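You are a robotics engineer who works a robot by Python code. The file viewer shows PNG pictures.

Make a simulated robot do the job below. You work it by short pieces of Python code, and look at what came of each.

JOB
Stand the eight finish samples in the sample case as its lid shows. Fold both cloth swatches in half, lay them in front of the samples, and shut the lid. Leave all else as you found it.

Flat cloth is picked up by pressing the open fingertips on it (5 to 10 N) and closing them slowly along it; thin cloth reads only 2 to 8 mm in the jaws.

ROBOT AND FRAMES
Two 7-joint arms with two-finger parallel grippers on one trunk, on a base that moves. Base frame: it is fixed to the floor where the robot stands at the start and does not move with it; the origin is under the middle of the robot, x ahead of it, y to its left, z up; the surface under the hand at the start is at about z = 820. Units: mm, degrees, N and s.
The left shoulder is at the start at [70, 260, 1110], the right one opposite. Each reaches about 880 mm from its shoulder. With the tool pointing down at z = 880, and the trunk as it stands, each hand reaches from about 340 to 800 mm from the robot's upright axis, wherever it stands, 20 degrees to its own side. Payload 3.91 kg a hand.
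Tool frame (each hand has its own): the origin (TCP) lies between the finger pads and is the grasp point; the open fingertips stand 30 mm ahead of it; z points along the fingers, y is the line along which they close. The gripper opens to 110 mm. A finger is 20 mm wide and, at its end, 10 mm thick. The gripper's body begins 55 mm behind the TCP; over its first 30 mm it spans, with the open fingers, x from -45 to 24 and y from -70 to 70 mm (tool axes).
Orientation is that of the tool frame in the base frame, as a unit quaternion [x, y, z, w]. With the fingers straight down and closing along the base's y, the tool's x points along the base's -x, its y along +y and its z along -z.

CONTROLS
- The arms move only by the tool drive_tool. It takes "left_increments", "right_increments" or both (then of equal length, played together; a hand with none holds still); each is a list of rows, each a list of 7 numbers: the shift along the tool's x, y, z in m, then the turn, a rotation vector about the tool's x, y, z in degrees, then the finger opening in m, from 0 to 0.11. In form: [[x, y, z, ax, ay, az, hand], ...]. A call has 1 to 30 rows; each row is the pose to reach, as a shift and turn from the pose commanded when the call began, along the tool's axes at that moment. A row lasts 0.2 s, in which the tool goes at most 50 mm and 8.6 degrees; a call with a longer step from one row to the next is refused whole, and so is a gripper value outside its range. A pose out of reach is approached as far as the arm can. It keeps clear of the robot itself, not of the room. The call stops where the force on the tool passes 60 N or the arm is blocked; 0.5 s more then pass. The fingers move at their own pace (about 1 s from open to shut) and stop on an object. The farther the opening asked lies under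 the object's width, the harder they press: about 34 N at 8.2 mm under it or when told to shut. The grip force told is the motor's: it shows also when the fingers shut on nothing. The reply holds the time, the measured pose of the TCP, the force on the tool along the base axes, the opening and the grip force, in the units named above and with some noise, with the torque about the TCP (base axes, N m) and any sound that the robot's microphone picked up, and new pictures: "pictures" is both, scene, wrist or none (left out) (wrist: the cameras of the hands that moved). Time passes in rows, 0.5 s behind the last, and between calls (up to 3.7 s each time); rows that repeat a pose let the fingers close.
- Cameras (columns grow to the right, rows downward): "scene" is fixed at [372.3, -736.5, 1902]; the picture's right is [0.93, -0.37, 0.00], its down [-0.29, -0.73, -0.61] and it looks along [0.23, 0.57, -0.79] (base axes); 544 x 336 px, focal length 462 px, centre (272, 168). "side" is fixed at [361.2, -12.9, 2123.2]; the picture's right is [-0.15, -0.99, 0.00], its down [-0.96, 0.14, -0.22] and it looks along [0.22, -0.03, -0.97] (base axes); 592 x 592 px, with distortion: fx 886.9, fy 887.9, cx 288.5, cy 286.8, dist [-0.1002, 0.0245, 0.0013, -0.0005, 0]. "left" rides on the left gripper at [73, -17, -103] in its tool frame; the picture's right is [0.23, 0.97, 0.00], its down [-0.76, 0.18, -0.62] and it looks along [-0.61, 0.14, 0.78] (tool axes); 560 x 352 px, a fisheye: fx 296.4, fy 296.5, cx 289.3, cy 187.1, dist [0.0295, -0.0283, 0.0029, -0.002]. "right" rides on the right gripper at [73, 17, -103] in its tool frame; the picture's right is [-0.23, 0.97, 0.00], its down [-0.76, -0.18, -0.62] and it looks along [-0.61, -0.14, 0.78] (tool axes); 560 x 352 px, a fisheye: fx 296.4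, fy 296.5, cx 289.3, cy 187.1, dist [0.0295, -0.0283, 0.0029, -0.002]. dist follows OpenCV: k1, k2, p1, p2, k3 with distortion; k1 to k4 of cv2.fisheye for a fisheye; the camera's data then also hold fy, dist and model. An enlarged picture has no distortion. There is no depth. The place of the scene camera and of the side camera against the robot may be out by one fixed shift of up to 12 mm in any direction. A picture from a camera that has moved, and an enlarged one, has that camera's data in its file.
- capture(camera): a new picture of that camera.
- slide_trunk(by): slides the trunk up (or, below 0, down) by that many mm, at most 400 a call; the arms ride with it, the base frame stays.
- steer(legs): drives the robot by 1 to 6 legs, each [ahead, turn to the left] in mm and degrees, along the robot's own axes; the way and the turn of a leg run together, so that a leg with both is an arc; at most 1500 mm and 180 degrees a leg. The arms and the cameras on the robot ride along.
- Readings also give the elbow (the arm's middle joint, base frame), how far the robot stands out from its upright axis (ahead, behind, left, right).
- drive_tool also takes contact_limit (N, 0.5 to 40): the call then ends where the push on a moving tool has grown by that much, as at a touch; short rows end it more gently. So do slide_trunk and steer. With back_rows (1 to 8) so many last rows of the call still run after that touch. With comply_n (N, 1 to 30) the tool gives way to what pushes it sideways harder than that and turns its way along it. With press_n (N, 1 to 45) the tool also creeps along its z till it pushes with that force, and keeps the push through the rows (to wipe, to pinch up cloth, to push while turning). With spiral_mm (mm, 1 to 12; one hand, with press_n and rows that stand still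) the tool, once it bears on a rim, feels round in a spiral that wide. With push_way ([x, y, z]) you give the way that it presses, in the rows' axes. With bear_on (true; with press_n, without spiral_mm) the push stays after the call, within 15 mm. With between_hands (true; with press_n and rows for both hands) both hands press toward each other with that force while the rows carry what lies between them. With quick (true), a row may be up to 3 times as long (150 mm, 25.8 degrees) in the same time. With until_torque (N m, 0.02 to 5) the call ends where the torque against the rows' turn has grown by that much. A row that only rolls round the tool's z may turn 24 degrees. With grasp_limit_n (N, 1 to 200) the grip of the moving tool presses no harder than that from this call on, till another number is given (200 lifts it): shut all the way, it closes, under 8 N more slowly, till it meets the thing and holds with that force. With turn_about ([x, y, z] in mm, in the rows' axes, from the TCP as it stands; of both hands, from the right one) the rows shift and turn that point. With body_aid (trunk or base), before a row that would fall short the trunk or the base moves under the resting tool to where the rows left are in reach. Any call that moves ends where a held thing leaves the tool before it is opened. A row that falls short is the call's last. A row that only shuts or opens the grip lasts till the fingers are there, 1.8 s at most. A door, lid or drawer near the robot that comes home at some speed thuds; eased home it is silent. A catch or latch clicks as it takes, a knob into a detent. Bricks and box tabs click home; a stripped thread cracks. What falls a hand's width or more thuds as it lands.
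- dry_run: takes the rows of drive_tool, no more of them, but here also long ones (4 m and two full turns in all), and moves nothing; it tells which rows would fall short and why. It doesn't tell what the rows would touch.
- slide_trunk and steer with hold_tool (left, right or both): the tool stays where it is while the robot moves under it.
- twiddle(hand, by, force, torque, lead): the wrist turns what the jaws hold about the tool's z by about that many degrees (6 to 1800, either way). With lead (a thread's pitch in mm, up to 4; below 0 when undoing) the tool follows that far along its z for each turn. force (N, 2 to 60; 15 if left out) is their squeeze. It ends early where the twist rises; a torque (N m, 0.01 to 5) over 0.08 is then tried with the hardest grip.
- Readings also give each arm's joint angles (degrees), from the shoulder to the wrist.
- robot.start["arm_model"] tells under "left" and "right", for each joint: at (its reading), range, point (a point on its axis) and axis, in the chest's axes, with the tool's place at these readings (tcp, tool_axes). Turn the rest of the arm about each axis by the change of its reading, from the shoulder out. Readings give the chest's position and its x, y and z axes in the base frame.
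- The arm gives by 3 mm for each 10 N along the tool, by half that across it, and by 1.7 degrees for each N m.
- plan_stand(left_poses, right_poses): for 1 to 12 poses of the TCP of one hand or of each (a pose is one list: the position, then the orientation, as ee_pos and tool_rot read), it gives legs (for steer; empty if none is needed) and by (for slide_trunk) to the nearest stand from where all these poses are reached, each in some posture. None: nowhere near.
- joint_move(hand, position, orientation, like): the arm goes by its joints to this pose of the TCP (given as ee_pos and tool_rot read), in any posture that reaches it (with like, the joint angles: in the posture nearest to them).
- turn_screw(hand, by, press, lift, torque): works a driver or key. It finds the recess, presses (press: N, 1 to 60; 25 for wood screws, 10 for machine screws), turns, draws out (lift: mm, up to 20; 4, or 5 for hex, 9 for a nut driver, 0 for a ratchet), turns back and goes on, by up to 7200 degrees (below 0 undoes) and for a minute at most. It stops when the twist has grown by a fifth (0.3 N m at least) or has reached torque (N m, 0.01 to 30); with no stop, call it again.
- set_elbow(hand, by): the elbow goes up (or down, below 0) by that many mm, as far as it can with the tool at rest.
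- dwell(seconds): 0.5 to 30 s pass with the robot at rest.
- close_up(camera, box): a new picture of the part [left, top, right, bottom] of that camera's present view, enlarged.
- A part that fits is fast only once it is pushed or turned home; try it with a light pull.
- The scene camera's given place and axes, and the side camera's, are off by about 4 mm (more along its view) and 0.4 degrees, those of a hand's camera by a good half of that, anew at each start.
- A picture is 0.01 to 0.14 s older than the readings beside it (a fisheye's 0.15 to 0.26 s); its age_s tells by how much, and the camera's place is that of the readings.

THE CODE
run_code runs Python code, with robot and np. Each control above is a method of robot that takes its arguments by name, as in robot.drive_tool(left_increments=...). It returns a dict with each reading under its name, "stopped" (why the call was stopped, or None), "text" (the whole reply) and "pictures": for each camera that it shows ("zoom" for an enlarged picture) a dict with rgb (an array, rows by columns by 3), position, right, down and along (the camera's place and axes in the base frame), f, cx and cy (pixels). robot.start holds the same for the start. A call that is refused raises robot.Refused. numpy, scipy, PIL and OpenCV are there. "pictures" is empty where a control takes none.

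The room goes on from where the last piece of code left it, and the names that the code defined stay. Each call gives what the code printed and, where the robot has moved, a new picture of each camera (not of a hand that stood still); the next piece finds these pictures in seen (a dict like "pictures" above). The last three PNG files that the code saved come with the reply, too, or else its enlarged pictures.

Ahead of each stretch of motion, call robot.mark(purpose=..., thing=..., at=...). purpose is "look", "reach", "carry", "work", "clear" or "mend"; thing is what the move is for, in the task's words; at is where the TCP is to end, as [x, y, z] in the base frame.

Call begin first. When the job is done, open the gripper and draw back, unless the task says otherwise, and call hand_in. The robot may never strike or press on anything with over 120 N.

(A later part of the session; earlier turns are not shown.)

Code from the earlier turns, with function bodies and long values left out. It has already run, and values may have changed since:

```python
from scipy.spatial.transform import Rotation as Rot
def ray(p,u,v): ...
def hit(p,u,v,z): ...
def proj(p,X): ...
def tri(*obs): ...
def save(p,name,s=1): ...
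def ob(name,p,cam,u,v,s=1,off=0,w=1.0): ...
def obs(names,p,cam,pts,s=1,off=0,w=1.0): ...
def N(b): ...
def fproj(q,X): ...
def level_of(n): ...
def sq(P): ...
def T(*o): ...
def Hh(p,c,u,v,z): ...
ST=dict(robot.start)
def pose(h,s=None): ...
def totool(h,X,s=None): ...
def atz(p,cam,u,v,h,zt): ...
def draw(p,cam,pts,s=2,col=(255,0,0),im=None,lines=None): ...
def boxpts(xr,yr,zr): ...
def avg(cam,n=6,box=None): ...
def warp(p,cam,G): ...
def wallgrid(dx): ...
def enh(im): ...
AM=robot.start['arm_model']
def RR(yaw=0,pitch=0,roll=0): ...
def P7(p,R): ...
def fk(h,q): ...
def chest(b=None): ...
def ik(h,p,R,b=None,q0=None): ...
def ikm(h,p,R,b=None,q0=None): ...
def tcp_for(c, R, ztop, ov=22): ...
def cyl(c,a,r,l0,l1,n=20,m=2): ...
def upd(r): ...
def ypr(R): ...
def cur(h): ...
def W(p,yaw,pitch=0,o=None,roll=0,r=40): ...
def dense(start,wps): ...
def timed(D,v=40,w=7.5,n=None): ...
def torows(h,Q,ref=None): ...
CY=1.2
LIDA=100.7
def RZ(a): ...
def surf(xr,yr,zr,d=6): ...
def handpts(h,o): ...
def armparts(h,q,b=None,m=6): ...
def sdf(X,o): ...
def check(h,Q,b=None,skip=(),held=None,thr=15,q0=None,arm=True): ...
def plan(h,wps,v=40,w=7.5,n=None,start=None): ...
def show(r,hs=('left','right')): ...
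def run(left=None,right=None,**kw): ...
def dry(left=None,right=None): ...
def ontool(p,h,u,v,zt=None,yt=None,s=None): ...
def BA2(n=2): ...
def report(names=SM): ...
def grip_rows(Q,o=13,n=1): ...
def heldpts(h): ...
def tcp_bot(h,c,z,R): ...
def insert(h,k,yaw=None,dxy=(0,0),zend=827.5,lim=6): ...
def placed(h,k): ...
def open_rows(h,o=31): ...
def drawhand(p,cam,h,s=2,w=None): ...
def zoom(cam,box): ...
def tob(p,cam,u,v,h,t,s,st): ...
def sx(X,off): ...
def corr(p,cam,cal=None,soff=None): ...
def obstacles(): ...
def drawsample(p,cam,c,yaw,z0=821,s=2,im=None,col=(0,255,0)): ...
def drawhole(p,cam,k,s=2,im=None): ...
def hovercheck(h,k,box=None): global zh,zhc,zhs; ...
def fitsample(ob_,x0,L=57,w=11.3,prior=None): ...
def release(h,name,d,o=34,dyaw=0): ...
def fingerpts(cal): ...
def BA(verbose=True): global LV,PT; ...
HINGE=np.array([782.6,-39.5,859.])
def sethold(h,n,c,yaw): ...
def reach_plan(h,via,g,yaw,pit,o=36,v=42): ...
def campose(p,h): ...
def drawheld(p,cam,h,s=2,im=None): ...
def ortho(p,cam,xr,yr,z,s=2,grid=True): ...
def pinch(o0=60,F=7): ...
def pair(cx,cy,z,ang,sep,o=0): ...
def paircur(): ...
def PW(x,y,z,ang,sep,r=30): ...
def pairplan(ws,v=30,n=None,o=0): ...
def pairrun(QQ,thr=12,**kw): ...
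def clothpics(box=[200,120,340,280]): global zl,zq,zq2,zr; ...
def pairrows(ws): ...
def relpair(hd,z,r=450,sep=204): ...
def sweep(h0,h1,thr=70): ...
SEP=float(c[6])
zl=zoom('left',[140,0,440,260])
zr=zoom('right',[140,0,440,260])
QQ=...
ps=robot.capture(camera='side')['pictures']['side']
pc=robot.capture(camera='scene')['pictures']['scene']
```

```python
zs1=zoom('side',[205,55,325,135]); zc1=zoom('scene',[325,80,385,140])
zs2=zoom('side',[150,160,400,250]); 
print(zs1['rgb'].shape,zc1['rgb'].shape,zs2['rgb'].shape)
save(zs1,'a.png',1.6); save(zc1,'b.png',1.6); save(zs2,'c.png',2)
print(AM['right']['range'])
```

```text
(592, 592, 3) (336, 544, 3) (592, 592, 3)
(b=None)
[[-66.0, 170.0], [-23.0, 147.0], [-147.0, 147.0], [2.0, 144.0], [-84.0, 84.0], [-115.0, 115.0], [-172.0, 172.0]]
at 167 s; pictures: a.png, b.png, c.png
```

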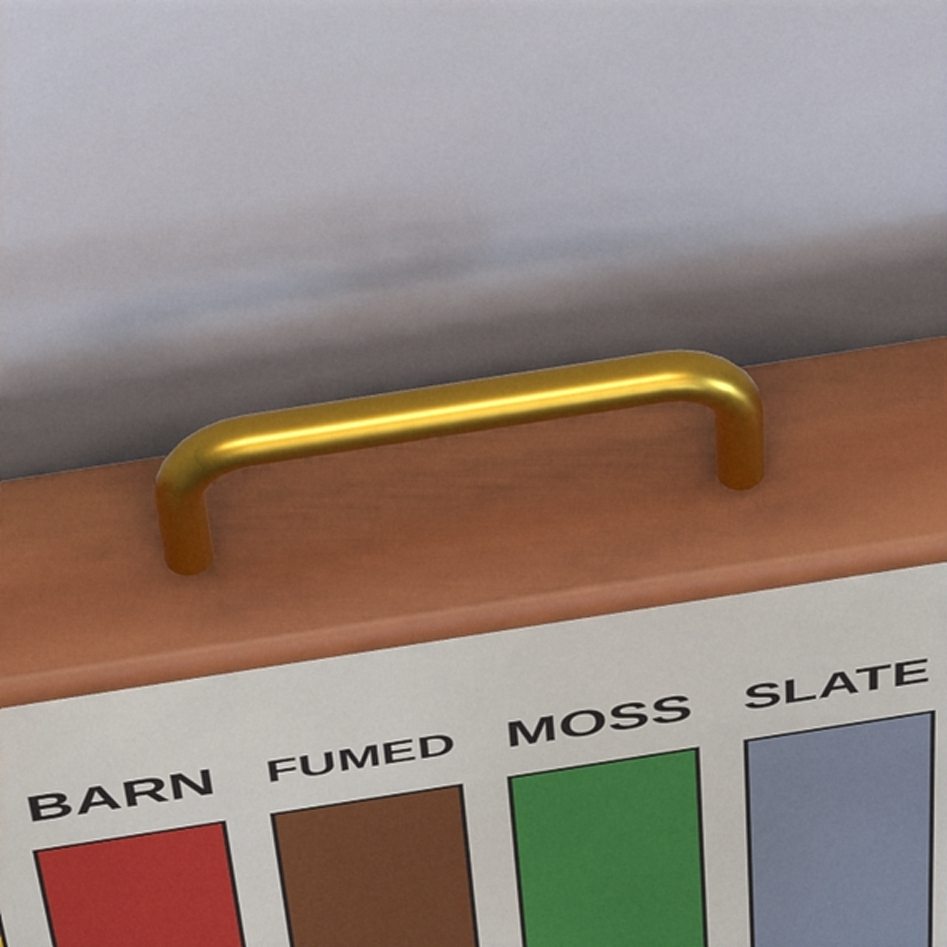

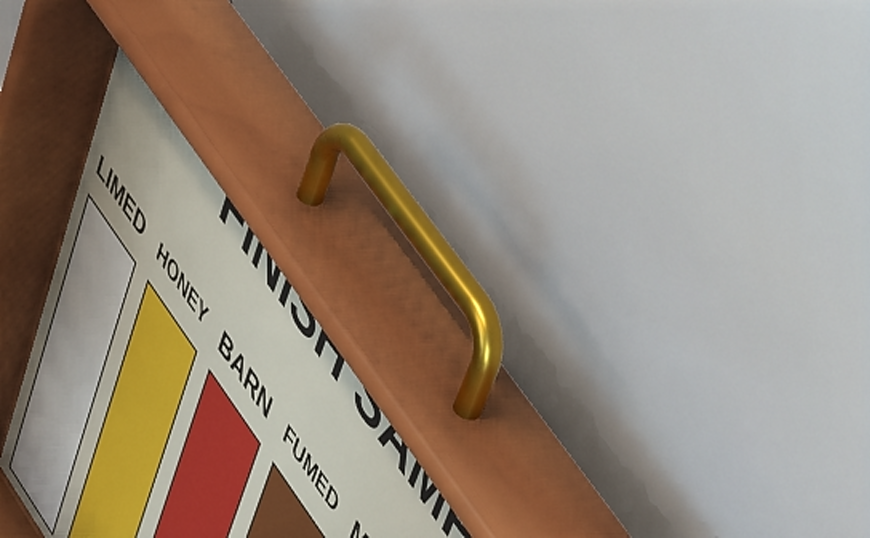

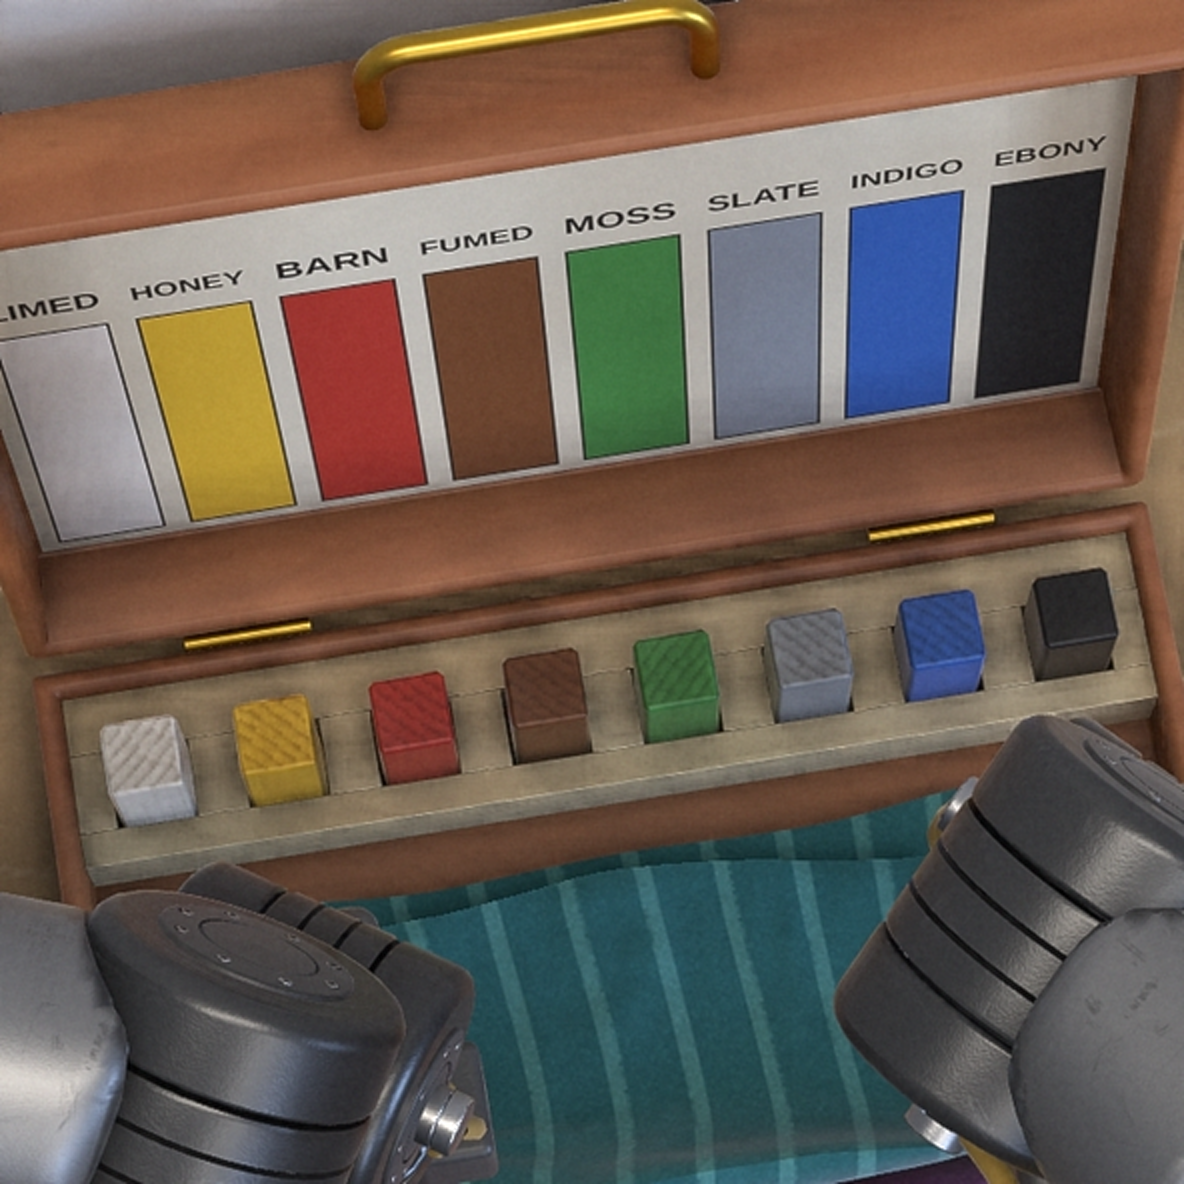

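```python
k=1/1.6
A1=T((zs1,'side',188*k,558*k),(zc1,'scene',310*k,197*k)); A2=T((zs1,'side',741*k,473*k),(zc1,'scene',467*k,410*k))
print('feet',A1,A2)
# bar axis as intersection of two planes
def plane(p,c,a,b):
    pc_=corr(p,c); o=np.array(pc_['position'])
    d1=hit(pc_,a[0]*k,a[1]*k,1000)-o; d2=hit(pc_,b[0]*k,b[1]*k,1000)-o
    n=np.cross(d1,d2); n/=np.linalg.norm(n); return n,n@o
n1,d1=plane(zs1,'side',(270,439),(660,378)); n2,d2=plane(zc1,'scene',(362,156),(462,284))
for y in(0,-38,-76):
    print(y,np.linalg.solve(np.array([n1,n2,[0,1,0]]),[d1,d2,y]).round(1))
zc2=zoom('scene',[275,130,375,245]); save(zc2,'b.png',2.5)
for u,v in[(186,645),(310,626),(871,537),(994,518)]: print(Hh(zs2,'side',u/2,v/2,858))
```

```text
feet (array([ 842.6,    7.6, 1088.3]), [0.4, 0.4]) (array([ 844.2,  -82.6, 1088.5]), [0.4, 0.4])
0 [ 847.3    0.  1116. ]
-38 [ 846.8  -38.  1118.9]
-76 [ 846.3  -76.  1121.7]
[779.7  91.1 858. ]
[780.3  51.5 858. ]
[ 783.8 -129.2  858. ]
[ 784.5 -169.   858. ]
at 167 s; pictures: b.png
```

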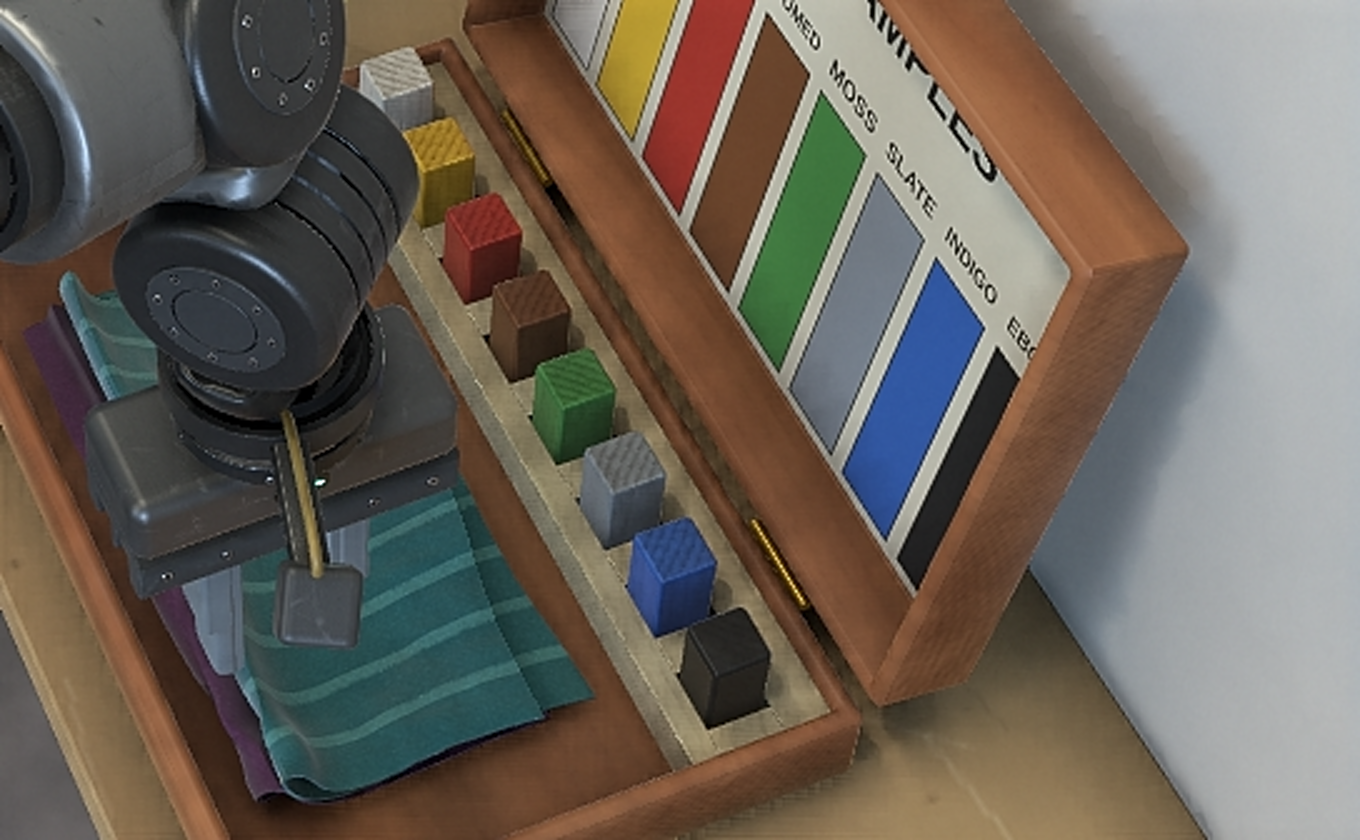

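```python
for a,b in[((186,645),(505,112)),((310,626),(552,188)),((871,537),(753,520)),((994,518),(807,608))]:
    print(T((zs2,'side',a[0]/2,a[1]/2),(zc2,'scene',b[0]/2.5,b[1]/2.5)))
F0=(A1[0]+A2[0])/2; er=np.array([-np.cos(np.radians(100.7)),0,np.sin(np.radians(100.7))])
for n,d in((n1,d1),(n2,d2)): s=(d-n@F0)/(n@er); print('standoff',s,F0+s*er)
print('lid corners',T((zc2,'scene',1088/2.5,272/2.5),(ps,'side',607/1.5,137/1.5)),T((zc2,'scene',1189/2.5,250/2.5),(ps,'side',599/1.5,100/1.5)),T((zc2,'scene',882/2.5,707/2.5),(zs2,'side',1143/2,484/2)), T((zc2,'scene',860/2.5,712/2.5),(zs2,'side',1146/2,503/2)))
print(ST['chest position'],ST['chest axes'])
```

```text
(array([779.7,  91. , 859.2]), [0.4, 0.4])
(array([783. ,  51.6, 852.5]), [0.8, 0.8])
(array([ 783.5, -129. ,  860.1]), [0.3, 0.3])
(array([ 785.7, -169.3,  856.3]), [0.6, 0.6])
standoff 27.423008154073944 [ 848.49153711  -37.5        1115.34619873]
standoff 28.106332729031998 [ 848.61840767  -37.5        1116.0176422 ]
lid corners (array([ 828.9, -216.1, 1090.2]), [0.2, 0.2]) (array([ 866.1, -216.6, 1084.5]), [0.2, 0.2]) (array([ 790. , -218. ,  858.4]), [1.2, 1.2]) (array([ 782.2, -217.5,  859.7]), [0.3, 0.3])
[186.4, 300.4, 1110.2] [[0.921, -0.3895, -0.0004], [0.3895, 0.921, 0.0001], [0.0003, -0.0003, 1.0]]
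at 167 s; pictures: none, as the robot has not moved
```

```python
HINGE=np.array([782.3,-39.0,858.3]); CY=1.15; LIDA=100.6
Rc=Rot.from_euler('z',CY,degrees=True).as_matrix()
BAR0=np.array([848.5,-37.5,1115.6])
def lidax(th):
    t=np.radians(th); return Rc@np.array([-np.cos(t),0,np.sin(t)]),Rc@np.array([np.sin(t),0,np.cos(t)])
er,en=lidax(LIDA); br,bn=(BAR0-HINGE)@er,(BAR0-HINGE)@en; print(br,bn)
def bar(th):
    er,en=lidax(th); return HINGE+br*er+bn*en
def hp(th,phi,d=12,o=0,pitch=0,yaw=None,dy=0):
    yaw=90+CY if yaw is None else yaw
    R=RR(yaw,pitch,-phi if yaw>0 else phi); p=bar(th)+dy*Rc[:,1]-(30-d)*R[:,2]
    return np.array([*p,yaw,pitch,-phi if yaw>0 else phi,o])
print(hp(LIDA,30),RR(*hp(LIDA,30)[3:6]).round(2),bar(0))
c0=ST['chest position']; hd=-22.9
for back,up,h_ in[(0,0,hd),(0,100,hd),(0,200,hd),(0,300,hd),(80,0,hd),(80,150,hd),(150,100,hd),(0,0,0),(0,100,0),(0,100,-10),(0,200,0)]:
  for phe in(45,60,90):
    b=(c0[0]-back*np.cos(np.radians(hd)),c0[1]-back*np.sin(np.radians(hd)),h_,1110+up)
    q=None;out=[]
    for th in np.linspace(LIDA,0,8):
        a=hp(th,30+(phe-30)*(1-th/LIDA)); q,m,j=ikm('right',a[:3],RR(*a[3:6]),b,q); out.append(f'{m}(j{j})')
    print(back,up,h_,phe,' '.join(out))
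```

```text
265.08992975886844 17.75612221755738
[ 839.50524612  -37.85166291 1131.18845727   91.15          0.          -30.            0.        ] [[ 0.02 -0.87  0.5 ]
 [-1.   -0.02  0.01]
 [-0.   -0.5  -0.87]] [517.26346505 -44.32033866 876.05612222]
0 0 -22.9 45 21(j2) 26(j5) 26(j5) 26(j5) 13(j4) 1(j4) -23(j4) -26(j4)
0 0 -22.9 60 21(j2) 27(j5) 28(j5) 24(j4) 7(j4) -17(j4) -44(j4) -34(j4)
0 0 -22.9 90 21(j2) 29(j5) 31(j5) 15(j4) -2(j3) -45(j4) -36(j4) 3(j4)
0 100 -22.9 45 26(j2) 30(j3) 31(j3) 23(j4) 10(j4) 1(j4) -2(j3) 4(j4)
0 100 -22.9 60 26(j2) 30(j3) 31(j3) 19(j4) 5(j4) -8(j4) -8(j4) 5(j4)
0 100 -22.9 90 26(j2) 30(j3) 30(j4) 12(j4) 1(j4) -9(j4) 5(j4) 20(j4)
0 200 -22.9 45 26(j3) 28(j3) 28(j3) 23(j4) 13(j4) 8(j4) 10(j4) 18(j4)
0 200 -22.9 60 26(j3) 28(j3) 27(j3) 20(j4) 10(j4) 7(j4) 11(j4) 22(j4)
0 200 -22.9 90 26(j3) 28(j3) 27(j3) 15(j4) 8(j4) 10(j4) 23(j4) 25(j5)
0 300 -22.9 45 28(j2) 33(j3) 32(j3) 28(j4) 21(j4) 20(j4) 25(j4) 31(j3)
0 300 -22.9 60 28(j2) 33(j3) 32(j3) 26(j4) 19(j4) 20(j4) 25(j3) 25(j3)
0 300 -22.9 90 28(j2) 33(j3) 30(j3) 23(j4) 21(j4) 25(j5) 25(j5) 25(j5)
80 0 -22.9 45 -21(j3) 22(j2) 27(j5) 28(j5) 29(j5) 18(j4) 10(j4) 9(j4)
80 0 -22.9 60 -21(j3) 25(j3) 31(j3) 32(j3) 24(j4) 11(j4) 5(j4) 6(j4)
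80 0 -22.9 90 -21(j3) 25(j3) 29(j3) 28(j3) 15(j4) 6(j4) 5(j4) 14(j4)
80 150 -22.9 45 0(j3) 25(j3) 27(j3) 26(j3) 25(j3) 20(j4) 18(j4) 22(j4)
80 150 -22.9 60 0(j3) 25(j3) 26(j3) 25(j3) 23(j4) 16(j4) 16(j4) 24(j4)
80 150 -22.9 90 0(j3) 25(j3) 25(j3) 25(j3) 18(j4) 17(j4) 24(j4) 25(j5)
150 100 -22.9 45 -52(j3) -2(j3) 25(j3) 26(j3) 25(j3) 25(j3) 25(j3) 25(j3)
150 100 -22.9 60 -52(j3) 6(j3) 25(j3) 25(j3) 25(j3) 25(j3) 24(j4) 25(j3)
150 100 -22.9 90 -52(j3) 20(j2) 33(j3) 32(j3) 30(j3) 24(j4) 27(j3) 25(j5)
0 0 0 45 20(j5) 19(j5) 16(j5) 8(j4) -23(j4) -68(j3) -98(j3) -92(j4)
0 0 0 60 20(j5) 19(j5) 16(j5) 3(j4) -44(j1) -92(j3) -107(j4) -83(j3)
0 0 0 90 20(j5) 20(j5) 14(j4) -18(j4) -81(j1) -107(j4) -76(j4) -17(j4)
0 100 0 45 24(j5) 22(j5) 16(j4) 1(j4) -41(j4) -73(j3) -72(j4) -39(j4)
0 100 0 60 24(j5) 22(j5) 13(j4) -10(j3) -59(j3) -82(j4) -64(j4) -16(j4)
0 100 0 90 24(j5) 23(j5) 8(j4) -35(j4) -75(j4) -63(j4) -12(j4) 13(j4)
0 100 -10 45 26(j3) 27(j5) 25(j5) 10(j4) -8(j3) -41(j3) -48(j4) -19(j4)
0 100 -10 60 26(j3) 28(j5) 23(j4) 6(j4) -26(j4) -56(j3) -48(j4) -4(j4)
0 100 -10 90 26(j3) 28(j3) 17(j4) 0(j4) -47(j4) -46(j4) -3(j4) 15(j4)
0 200 0 45 25(j3) 25(j3) 15(j4) 1(j4) -29(j4) -35(j4) -10(j4) 8(j4)
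0 200 0 60 25(j3) 25(j3) 12(j4) -4(j3) -36(j4) -33(j4) 1(j4) 14(j4)
0 200 0 90 25(j3) 25(j3) 8(j4) -16(j4) -30(j4) 1(j4) 15(j4) 25(j1)
at 167 s; pictures: none, as the robot has not moved
```

```python
print([l for l in ST['text'].split('\n') if l.startswith(('trunk','stands','robot x','chest'))] if 'text' in ST else None)
print({k:v for k,v in ST.items() if 'trunk' in k or 'stand' in k})
print([l for l in robot.start['text'].split('\n') if 'trunk' in l.lower()])
UP=240
b=(c0[0],c0[1],hd,1110+UP)
sR=cur('right');sR[2]+=UP; sL=cur('left');sL[2]+=UP
G=hp(LIDA,30,12,21); zt=RR(*G[3:6])[:,2]
PRE=G[:3]-45*zt; print(G,PRE)
QR=plan('right',[W(PRE-40*zt+[-25,-10,-12],G[3],0,21,G[5],r=60),W(PRE,G[3],0,21,G[5])],start=sR)
QL=plan('left',[W([600,300,1130],-90,0,30)],start=sL,n=len(QR))
print(QR.round(0))
check('right',QR,b,thr=30); check('left',QL,b,thr=30)
arc=np.array([hp(th,30+25*(1-th/LIDA),12,9) for th in np.linspace(LIDA,0,15)])
check('right',arc,b,thr=30,skip=[k for k in obstacles() if k.startswith(('lid','handle'))])
```

```text
['trunk travel left (down, up): [-620.0, 320.0]', 'robot x, y, heading: [-2.5, 1.7, -0.0]', 'stands out: [640.0, 280.0, 460.0, 530.0]', 'chest position: [0.2, -0.0, 1109.6]', 'chest axes: [[1.0, 0.0, -0.0002], [0.0, 1.0, 0.0], [0.0002, 0.0, 1.0]]']
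{'trunk travel left (down, up)': [-620.0, 320.0], 'stands out': [600.0, 280.0, 330.0, 500.0]}
['trunk travel left (down, up): [-620.0, 320.0]']
[ 839.50524612  -37.85166291 1131.18845727   91.15          0.          -30.           21.        ] [ 817.0097781   -38.30323654 1170.15960044]
[[ 604. -137. 1190.   91.   -0.   -3.   29.]
 [ 636. -120. 1191.   91.   -0.   -8.   28.]
 [ 671. -101. 1191.   91.   -0.  -14.   26.]
 [ 707.  -83. 1192.   91.   -0.  -19.   24.]
 [ 742.  -65. 1191.   91.   -0.  -25.   23.]
 [ 779.  -49. 1186.   91.   -0.  -29.   21.]
 [ 805.  -41. 1176.   91.   -0.  -30.   21.]
 [ 817.  -38. 1170.   91.    0.  -30.   21.]]
right rows 8 joint margin (21, 5, 0) near: {}
left rows 8 joint margin (9, 4, 7) near: {}
right rows 15 joint margin (11, 4, 10) near: {('tip', 'wall'): (17.4, 0), ('finger', 'wall'): (25.7, 0), ('body', 'wall'): (23.9, 0), ('tip', 'caseF'): (23.5, 14)}
at 167 s; pictures: none, as the robot has not moved
```

```python
UP=260; b=(c0[0],c0[1],hd,1110+UP)
for P,pt in[([620,250,1090],0),([620,250,1060],15),([640,240,1060],15),([650,240,1100],10)]:
    print(P,pt,ikm('left',P,RR(-90,pt,0),b)[1:])
robot.mark(purpose='clear',thing='cloth swatches',at=[587,-145,1210])
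r=upd(robot.slide_trunk(by=UP)); show(r); print(ST['chest position'])
```

```text
[620, 250, 1090] 0 (22, 4)
[620, 250, 1060] 15 (17, 4)
[640, 240, 1060] 15 (22, 4)
[650, 240, 1100] 10 (23, 4)
t 170.8 stopped: None
  left [583.3, 58.0, 1209.2] [-88.9   0.    0.2] F [0.3, -0.4, 0.1] w 30.0 gf 0.1 q [116.6, -10.3, -105.4, 88.7, -70.2, 26.5, 124.1]
  right [587.4, -146.0, 1208.9] [91.  -0.1  0.1] F [-0.3, -0.5, 0.5] w 30.2 gf 0.1 q [122.2, 28.0, -124.8, 99.6, -67.4, 24.7, 43.9]
[186.3, 300.2, 1368.5]
at 171 s; pictures: scene, right, left, side
```

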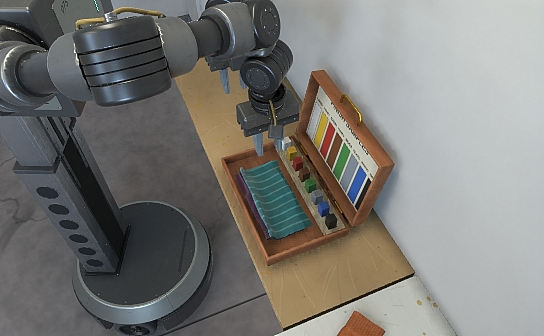

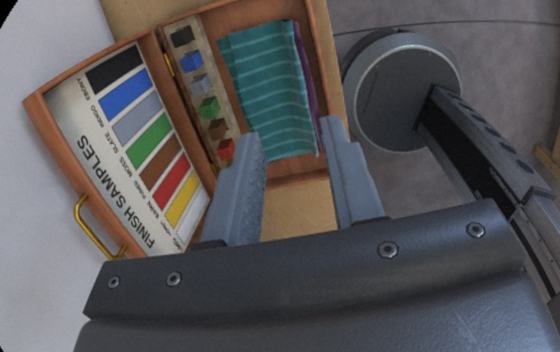

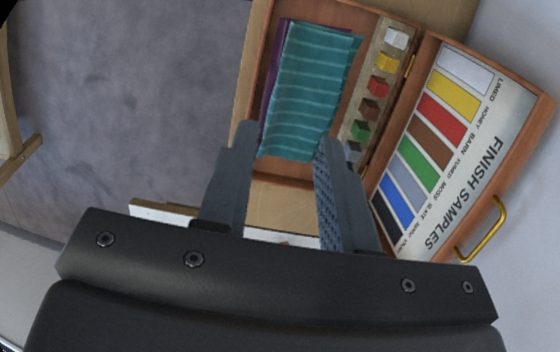

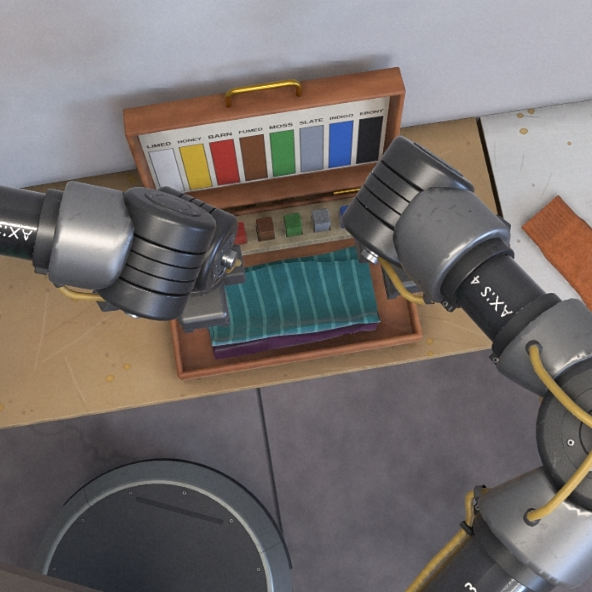

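```python
z1=zoom('side',[170,190,430,390]); z2=zoom('scene',[205,140,365,265]); z3=zoom('right',[180,5,360,190]); z4=zoom('left',[230,5,410,190])
save(z1,'a.png',1.8); save(z2,'b.png',2.4)
save(np.hstack([z3['rgb'],z4['rgb']]),'c.png',1.4)
print(z3['rgb'].shape)
```

```text
(560, 560, 3)
at 171 s; pictures: a.png, b.png, c.png
```

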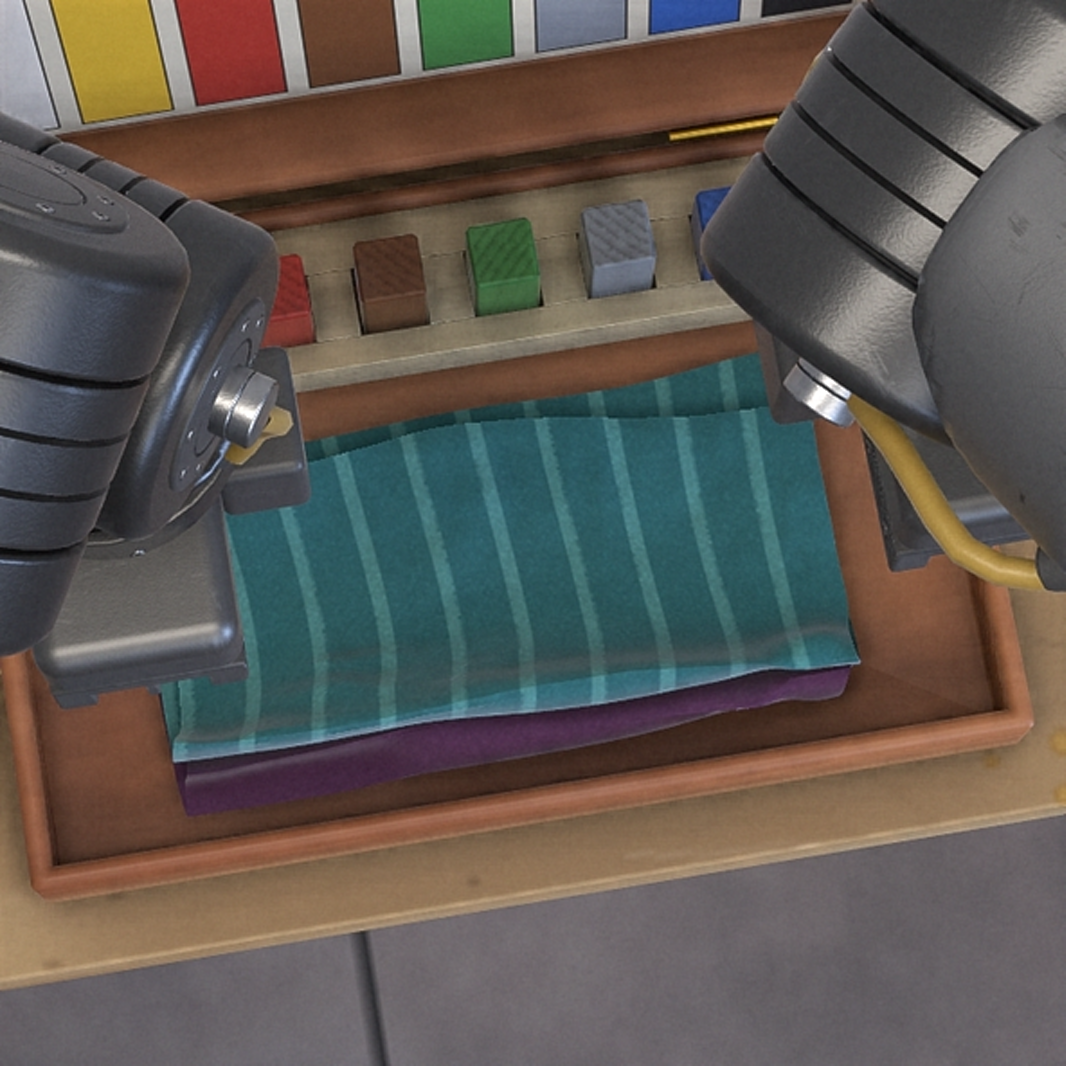

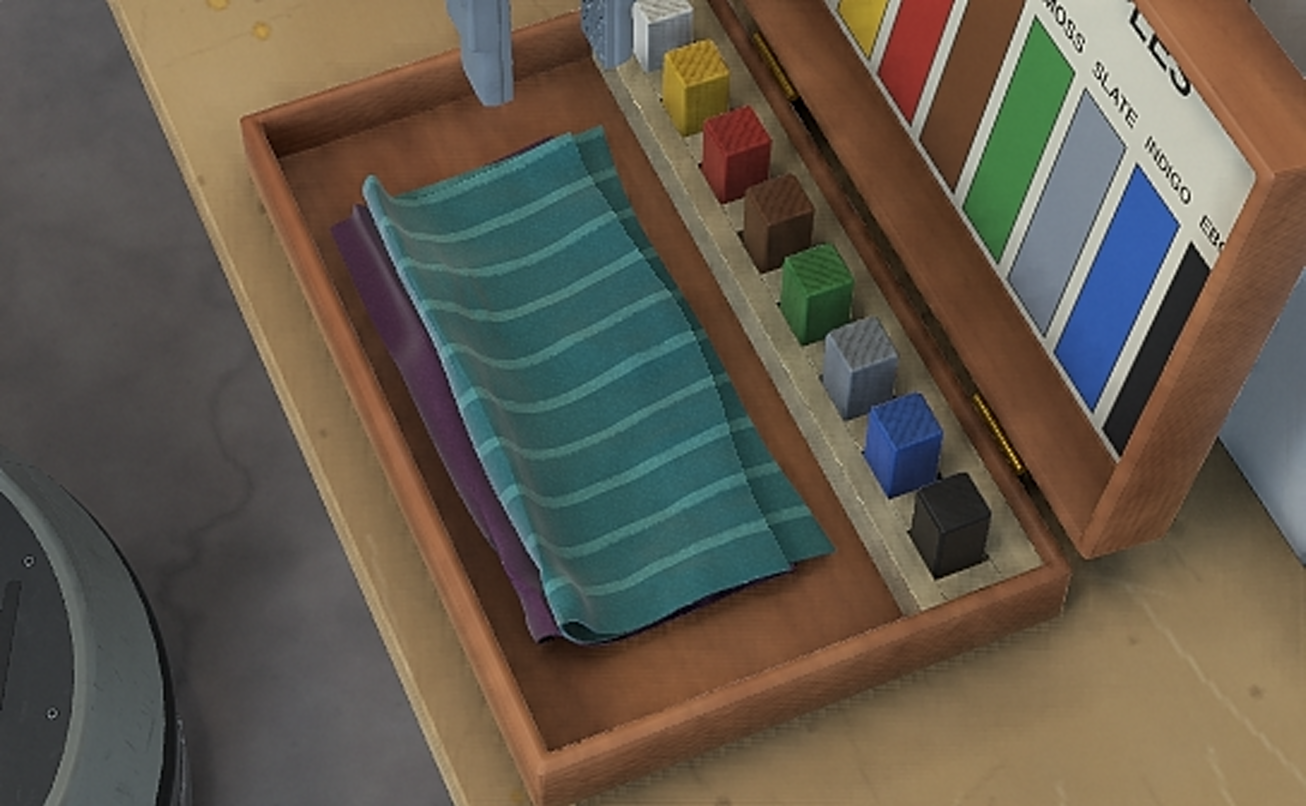

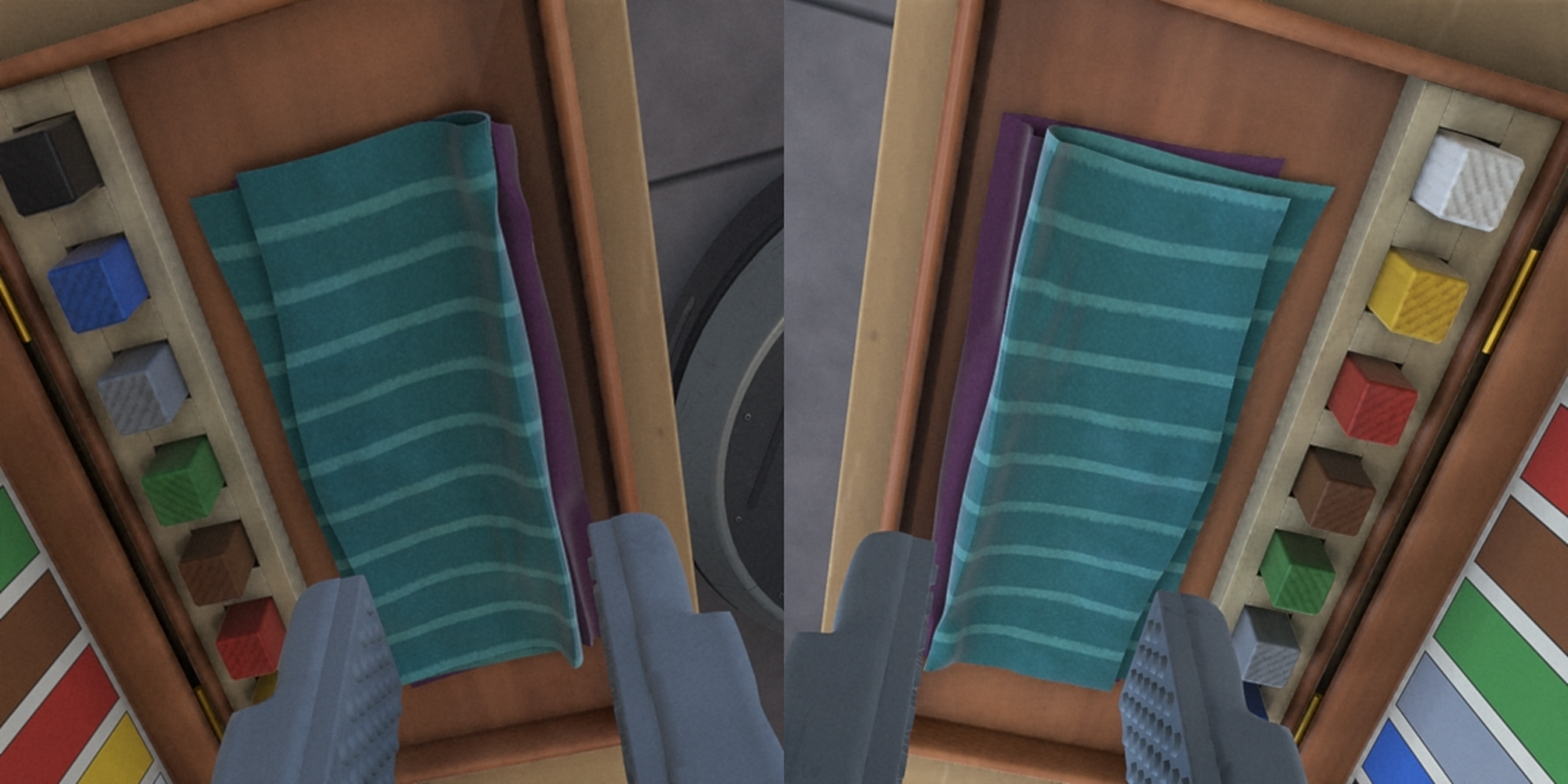

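```python
print('left end',T((z2,'scene',371/2.4,179/2.4),(z1,'side',175/1.8,757/1.8),(z3,'right',579/1.4,662/1.4),(z4,'left',(1051-784)/1.4,129/1.4)))
print('right end',T((z2,'scene',562/2.4,625/2.4),(z1,'side',857/1.8,660/1.8),(z3,'right',488/1.4,116/1.4),(z4,'left',(927-784)/1.4,668/1.4)))
print('top corner R',T((z2,'scene',791/2.4,570/2.4),(z3,'right',237/1.4,172/1.4),(z4,'left',(1115-784)/1.4,690/1.4)))
print('low corner R',T((z2,'scene',835/2.4,551/2.4),(z3,'right',191/1.4,198/1.4)))
print('top corner L',T((z2,'scene',571/2.4,134/2.4),(z4,'left',(1289-784)/1.4,198/1.4)))
print('low corner L',T((z2,'scene',602/2.4,127/2.4),(z4,'left',(1334-784)/1.4,187/1.4)))
print('purple fold L',T((z2,'scene',331/2.4,230/2.4),(z4,'left',(1002-784)/1.4,114/1.4)))
print('purple ridge L',T((z2,'scene',357/2.4,206/2.4),(z4,'left',(1027-784)/1.4,122/1.4)))
# handle feet from the hand cameras too
z5=zoom('right',[50,170,150,270]); z6=zoom('left',[430,180,530,280]); save(np.hstack([z5['rgb'],z6['rgb']]),'c.png',1.4)
z7=zoom('scene',[250,215,300,255]); z8=zoom('scene',[228,155,278,195]); save(np.vstack([z7['rgb'],z8['rgb']]),'b.png',1.6)
```

```text
left end (array([585.1,  80.8, 850.5]), [2.7, 2.2, 2.3, 1.0])
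right end (array([ 582.1, -166. ,  855.3]), [1.4, 1.6, 3.0, 2.3])
top corner R (array([ 684.5, -167.3,  837. ]), [2.0, 2.8, 3.5])
low corner R (array([ 703.7, -164.7,  837.6]), [0.1, 0.1])
top corner L (array([684. ,  80.9, 842.1]), [1.0, 1.0])
low corner L (array([702.7,  87.9, 831. ]), [1.4, 1.4])
purple fold L (array([565.9,  78.9, 828.8]), [1.1, 1.1])
purple ridge L (array([577.5,  79.6, 839.8]), [0.6, 0.6])
at 171 s; pictures: c.png, b.png
```

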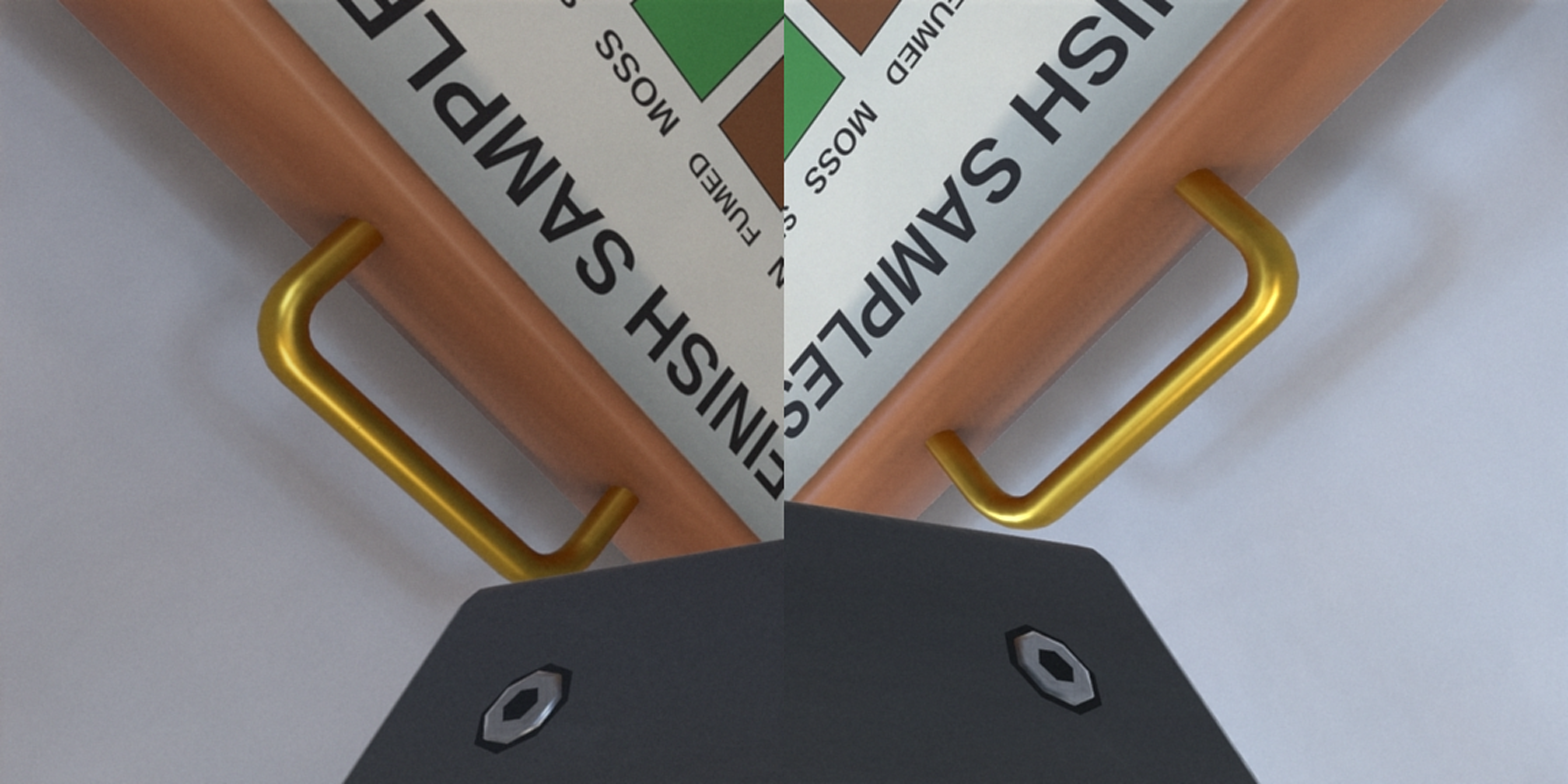

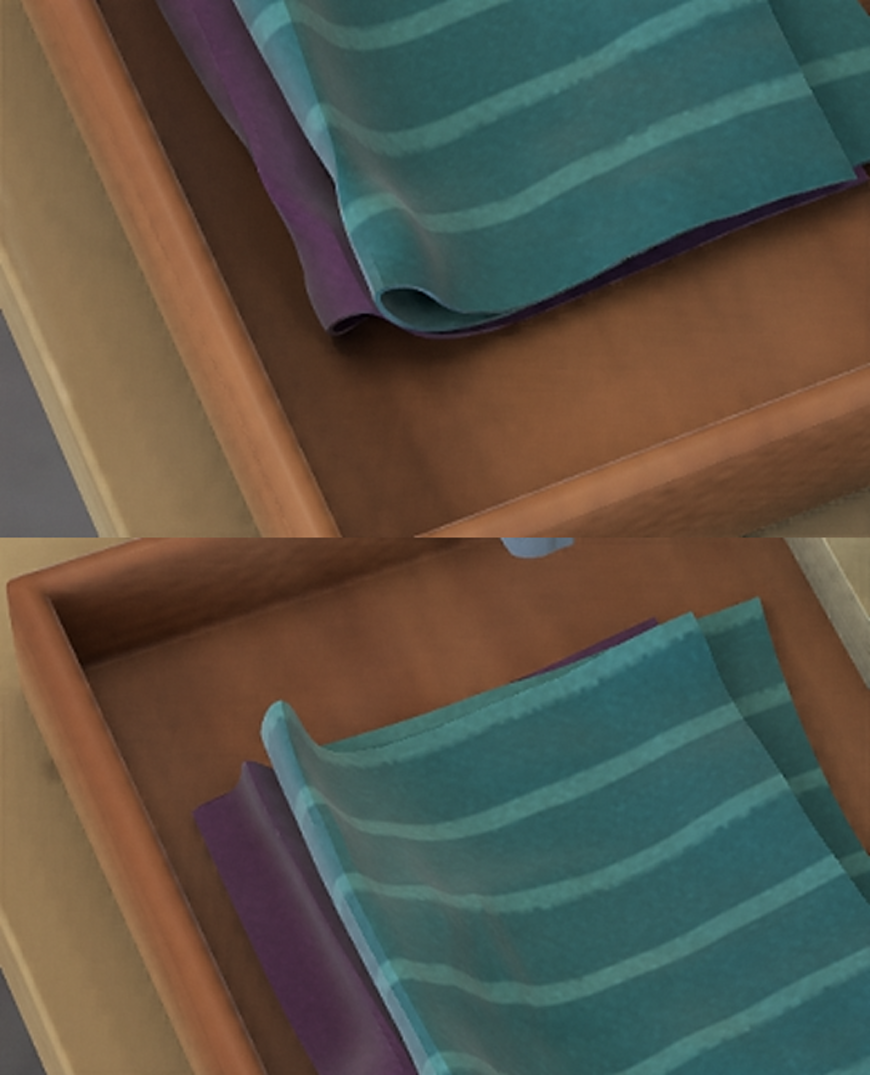

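```python
print(T((z5,'right',367/1.4,232/1.4),(z6,'left',(940-784)/1.4,440/1.4),(zs1,'side',741*k,473*k)))
print(T((z5,'right',624/1.4,495/1.4),(z6,'left',(1191-784)/1.4,184/1.4),(zs1,'side',188*k,558*k)))
def plane2(p,c,a,b,s):
    pc_=corr(p,c); o=np.array(pc_['position'])
    d1=hit(pc_,a[0]/s,a[1]/s,1000)-o; d2=hit(pc_,b[0]/s,b[1]/s,1000)-o
    n=np.cross(d1,d2); n/=np.linalg.norm(n); return n,n@o
PL=[(n1,d1),(n2,d2),plane2(z5,'right',(330,402),(480,538),1.4),plane2(z6,'left',(1210-784,363),(1080-784,477),1.4)]
A=np.array([[n[0],n[2]] for n,d in PL]); B=np.array([d+37.5*n[1] for n,d in PL]); s=np.linalg.lstsq(A,B,rcond=None)[0]; print('bar',s,A@s-B)
G=hp(LIDA,30,12,22); zt=RR(*G[3:6])[:,2]; PRE=G[:3]-35*zt
QR=plan('right',[W(PRE-45*zt+[-25,-10,-10],G[3],0,22,G[5],r=60),W(PRE,G[3],0,22,G[5])])
QL=plan('left',[W([650,240,1100],-90,10,30)],n=len(QR))
print(QR.round(0));check('right',QR,thr=30); check('left',QL,thr=30); dry(left=QL,right=QR)
# hand-to-hand distance along the way
def allp(h,d): 
    R=RR(*d[3:6]); return np.vstack([v@R.T+d[:3] for v in handpts(h,d[6]).values()])
from scipy.spatial import cKDTree
print([round(cKDTree(allp('left',a)).query(allp('right',b_))[0].min()) for a,b_ in zip(QL,QR)])
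```

```text
(array([ 844.1,  -83.4, 1090.1]), [1.3, 1.7, 1.4])
(array([ 842.7,    6. , 1089.7]), [1.6, 2.0, 1.9])
bar [ 845.83513399 1120.58942461] [ 0.12328717 -0.11819948  0.93036812  0.93222308]
[[ 602. -139. 1207.   91.   -0.   -2.   29.]
 [ 631. -124. 1205.   91.   -0.   -7.   28.]
 [ 662. -107. 1202.   91.   -0.  -12.   27.]
 [ 694.  -91. 1198.   91.   -0.  -17.   25.]
 [ 725.  -74. 1195.   91.   -0.  -22.   24.]
 [ 757.  -59. 1190.   91.   -0.  -26.   23.]
 [ 789.  -47. 1179.   91.   -0.  -29.   22.]
 [ 811.  -41. 1168.   91.   -0.  -30.   22.]
 [ 822.  -38. 1161.   91.    0.  -30.   22.]]
right rows 9 joint margin (20, 5, 0) near: {('tip', 'wall'): (29.3, 8), ('tip', 'handle'): (22.2, 8)}
left rows 9 joint margin (14, 2, 0) near: {}
every row is in reach
[118, 128, 138, 151, 165, 182, 202, 219, 228]
at 171 s; pictures: scene, side
```

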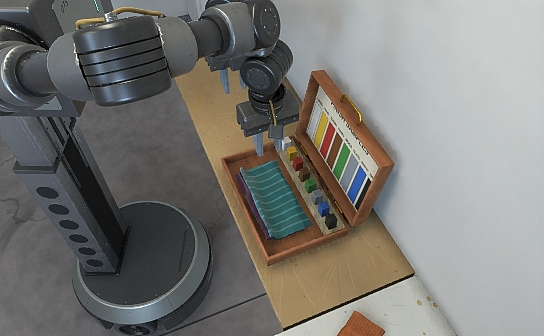

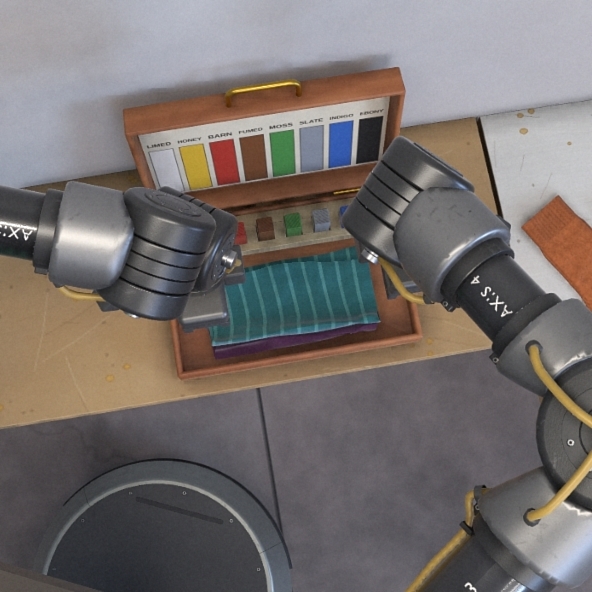

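```python
robot.mark(purpose='reach',thing='lid of the sample case',at=[float(x) for x in G[:3].round()])
r=run(left=QL,right=QR)
z9=zoom('right',[190,60,400,270]); z10=zoom('scene',[315,70,385,140]); z11=zoom('side',[205,45,325,135])
save(z9,'a.png',1.6); save(z10,'b.png',2); save(z11,'c.png',1.4)
```

```text
t 173.1 stopped: None
  left [648.6, 240.6, 1099.9] [-89.8   9.9  -0. ] F [0.0, -0.2, 0.0] w 30.0 gf 0.1 q [104.1, 23.7, -112.7, 121.2, -60.2, -2.1, 118.6]
  right [821.5, -37.0, 1162.8] [ 91.2   0.4 -29.7] F [-1.6, -1.5, 0.4] w 21.2 gf 0.1 q [105.7, 7.4, -119.7, 70.2, -46.0, 3.8, 44.7]
  ["left joints allow a turn about the tool's z of: [290.0, -50.0]", "right joints allow a turn about the tool's z of: [160.0, -230.0]"]
at 173 s; pictures: scene, right, left, side, a.png, b.png, c.png
```

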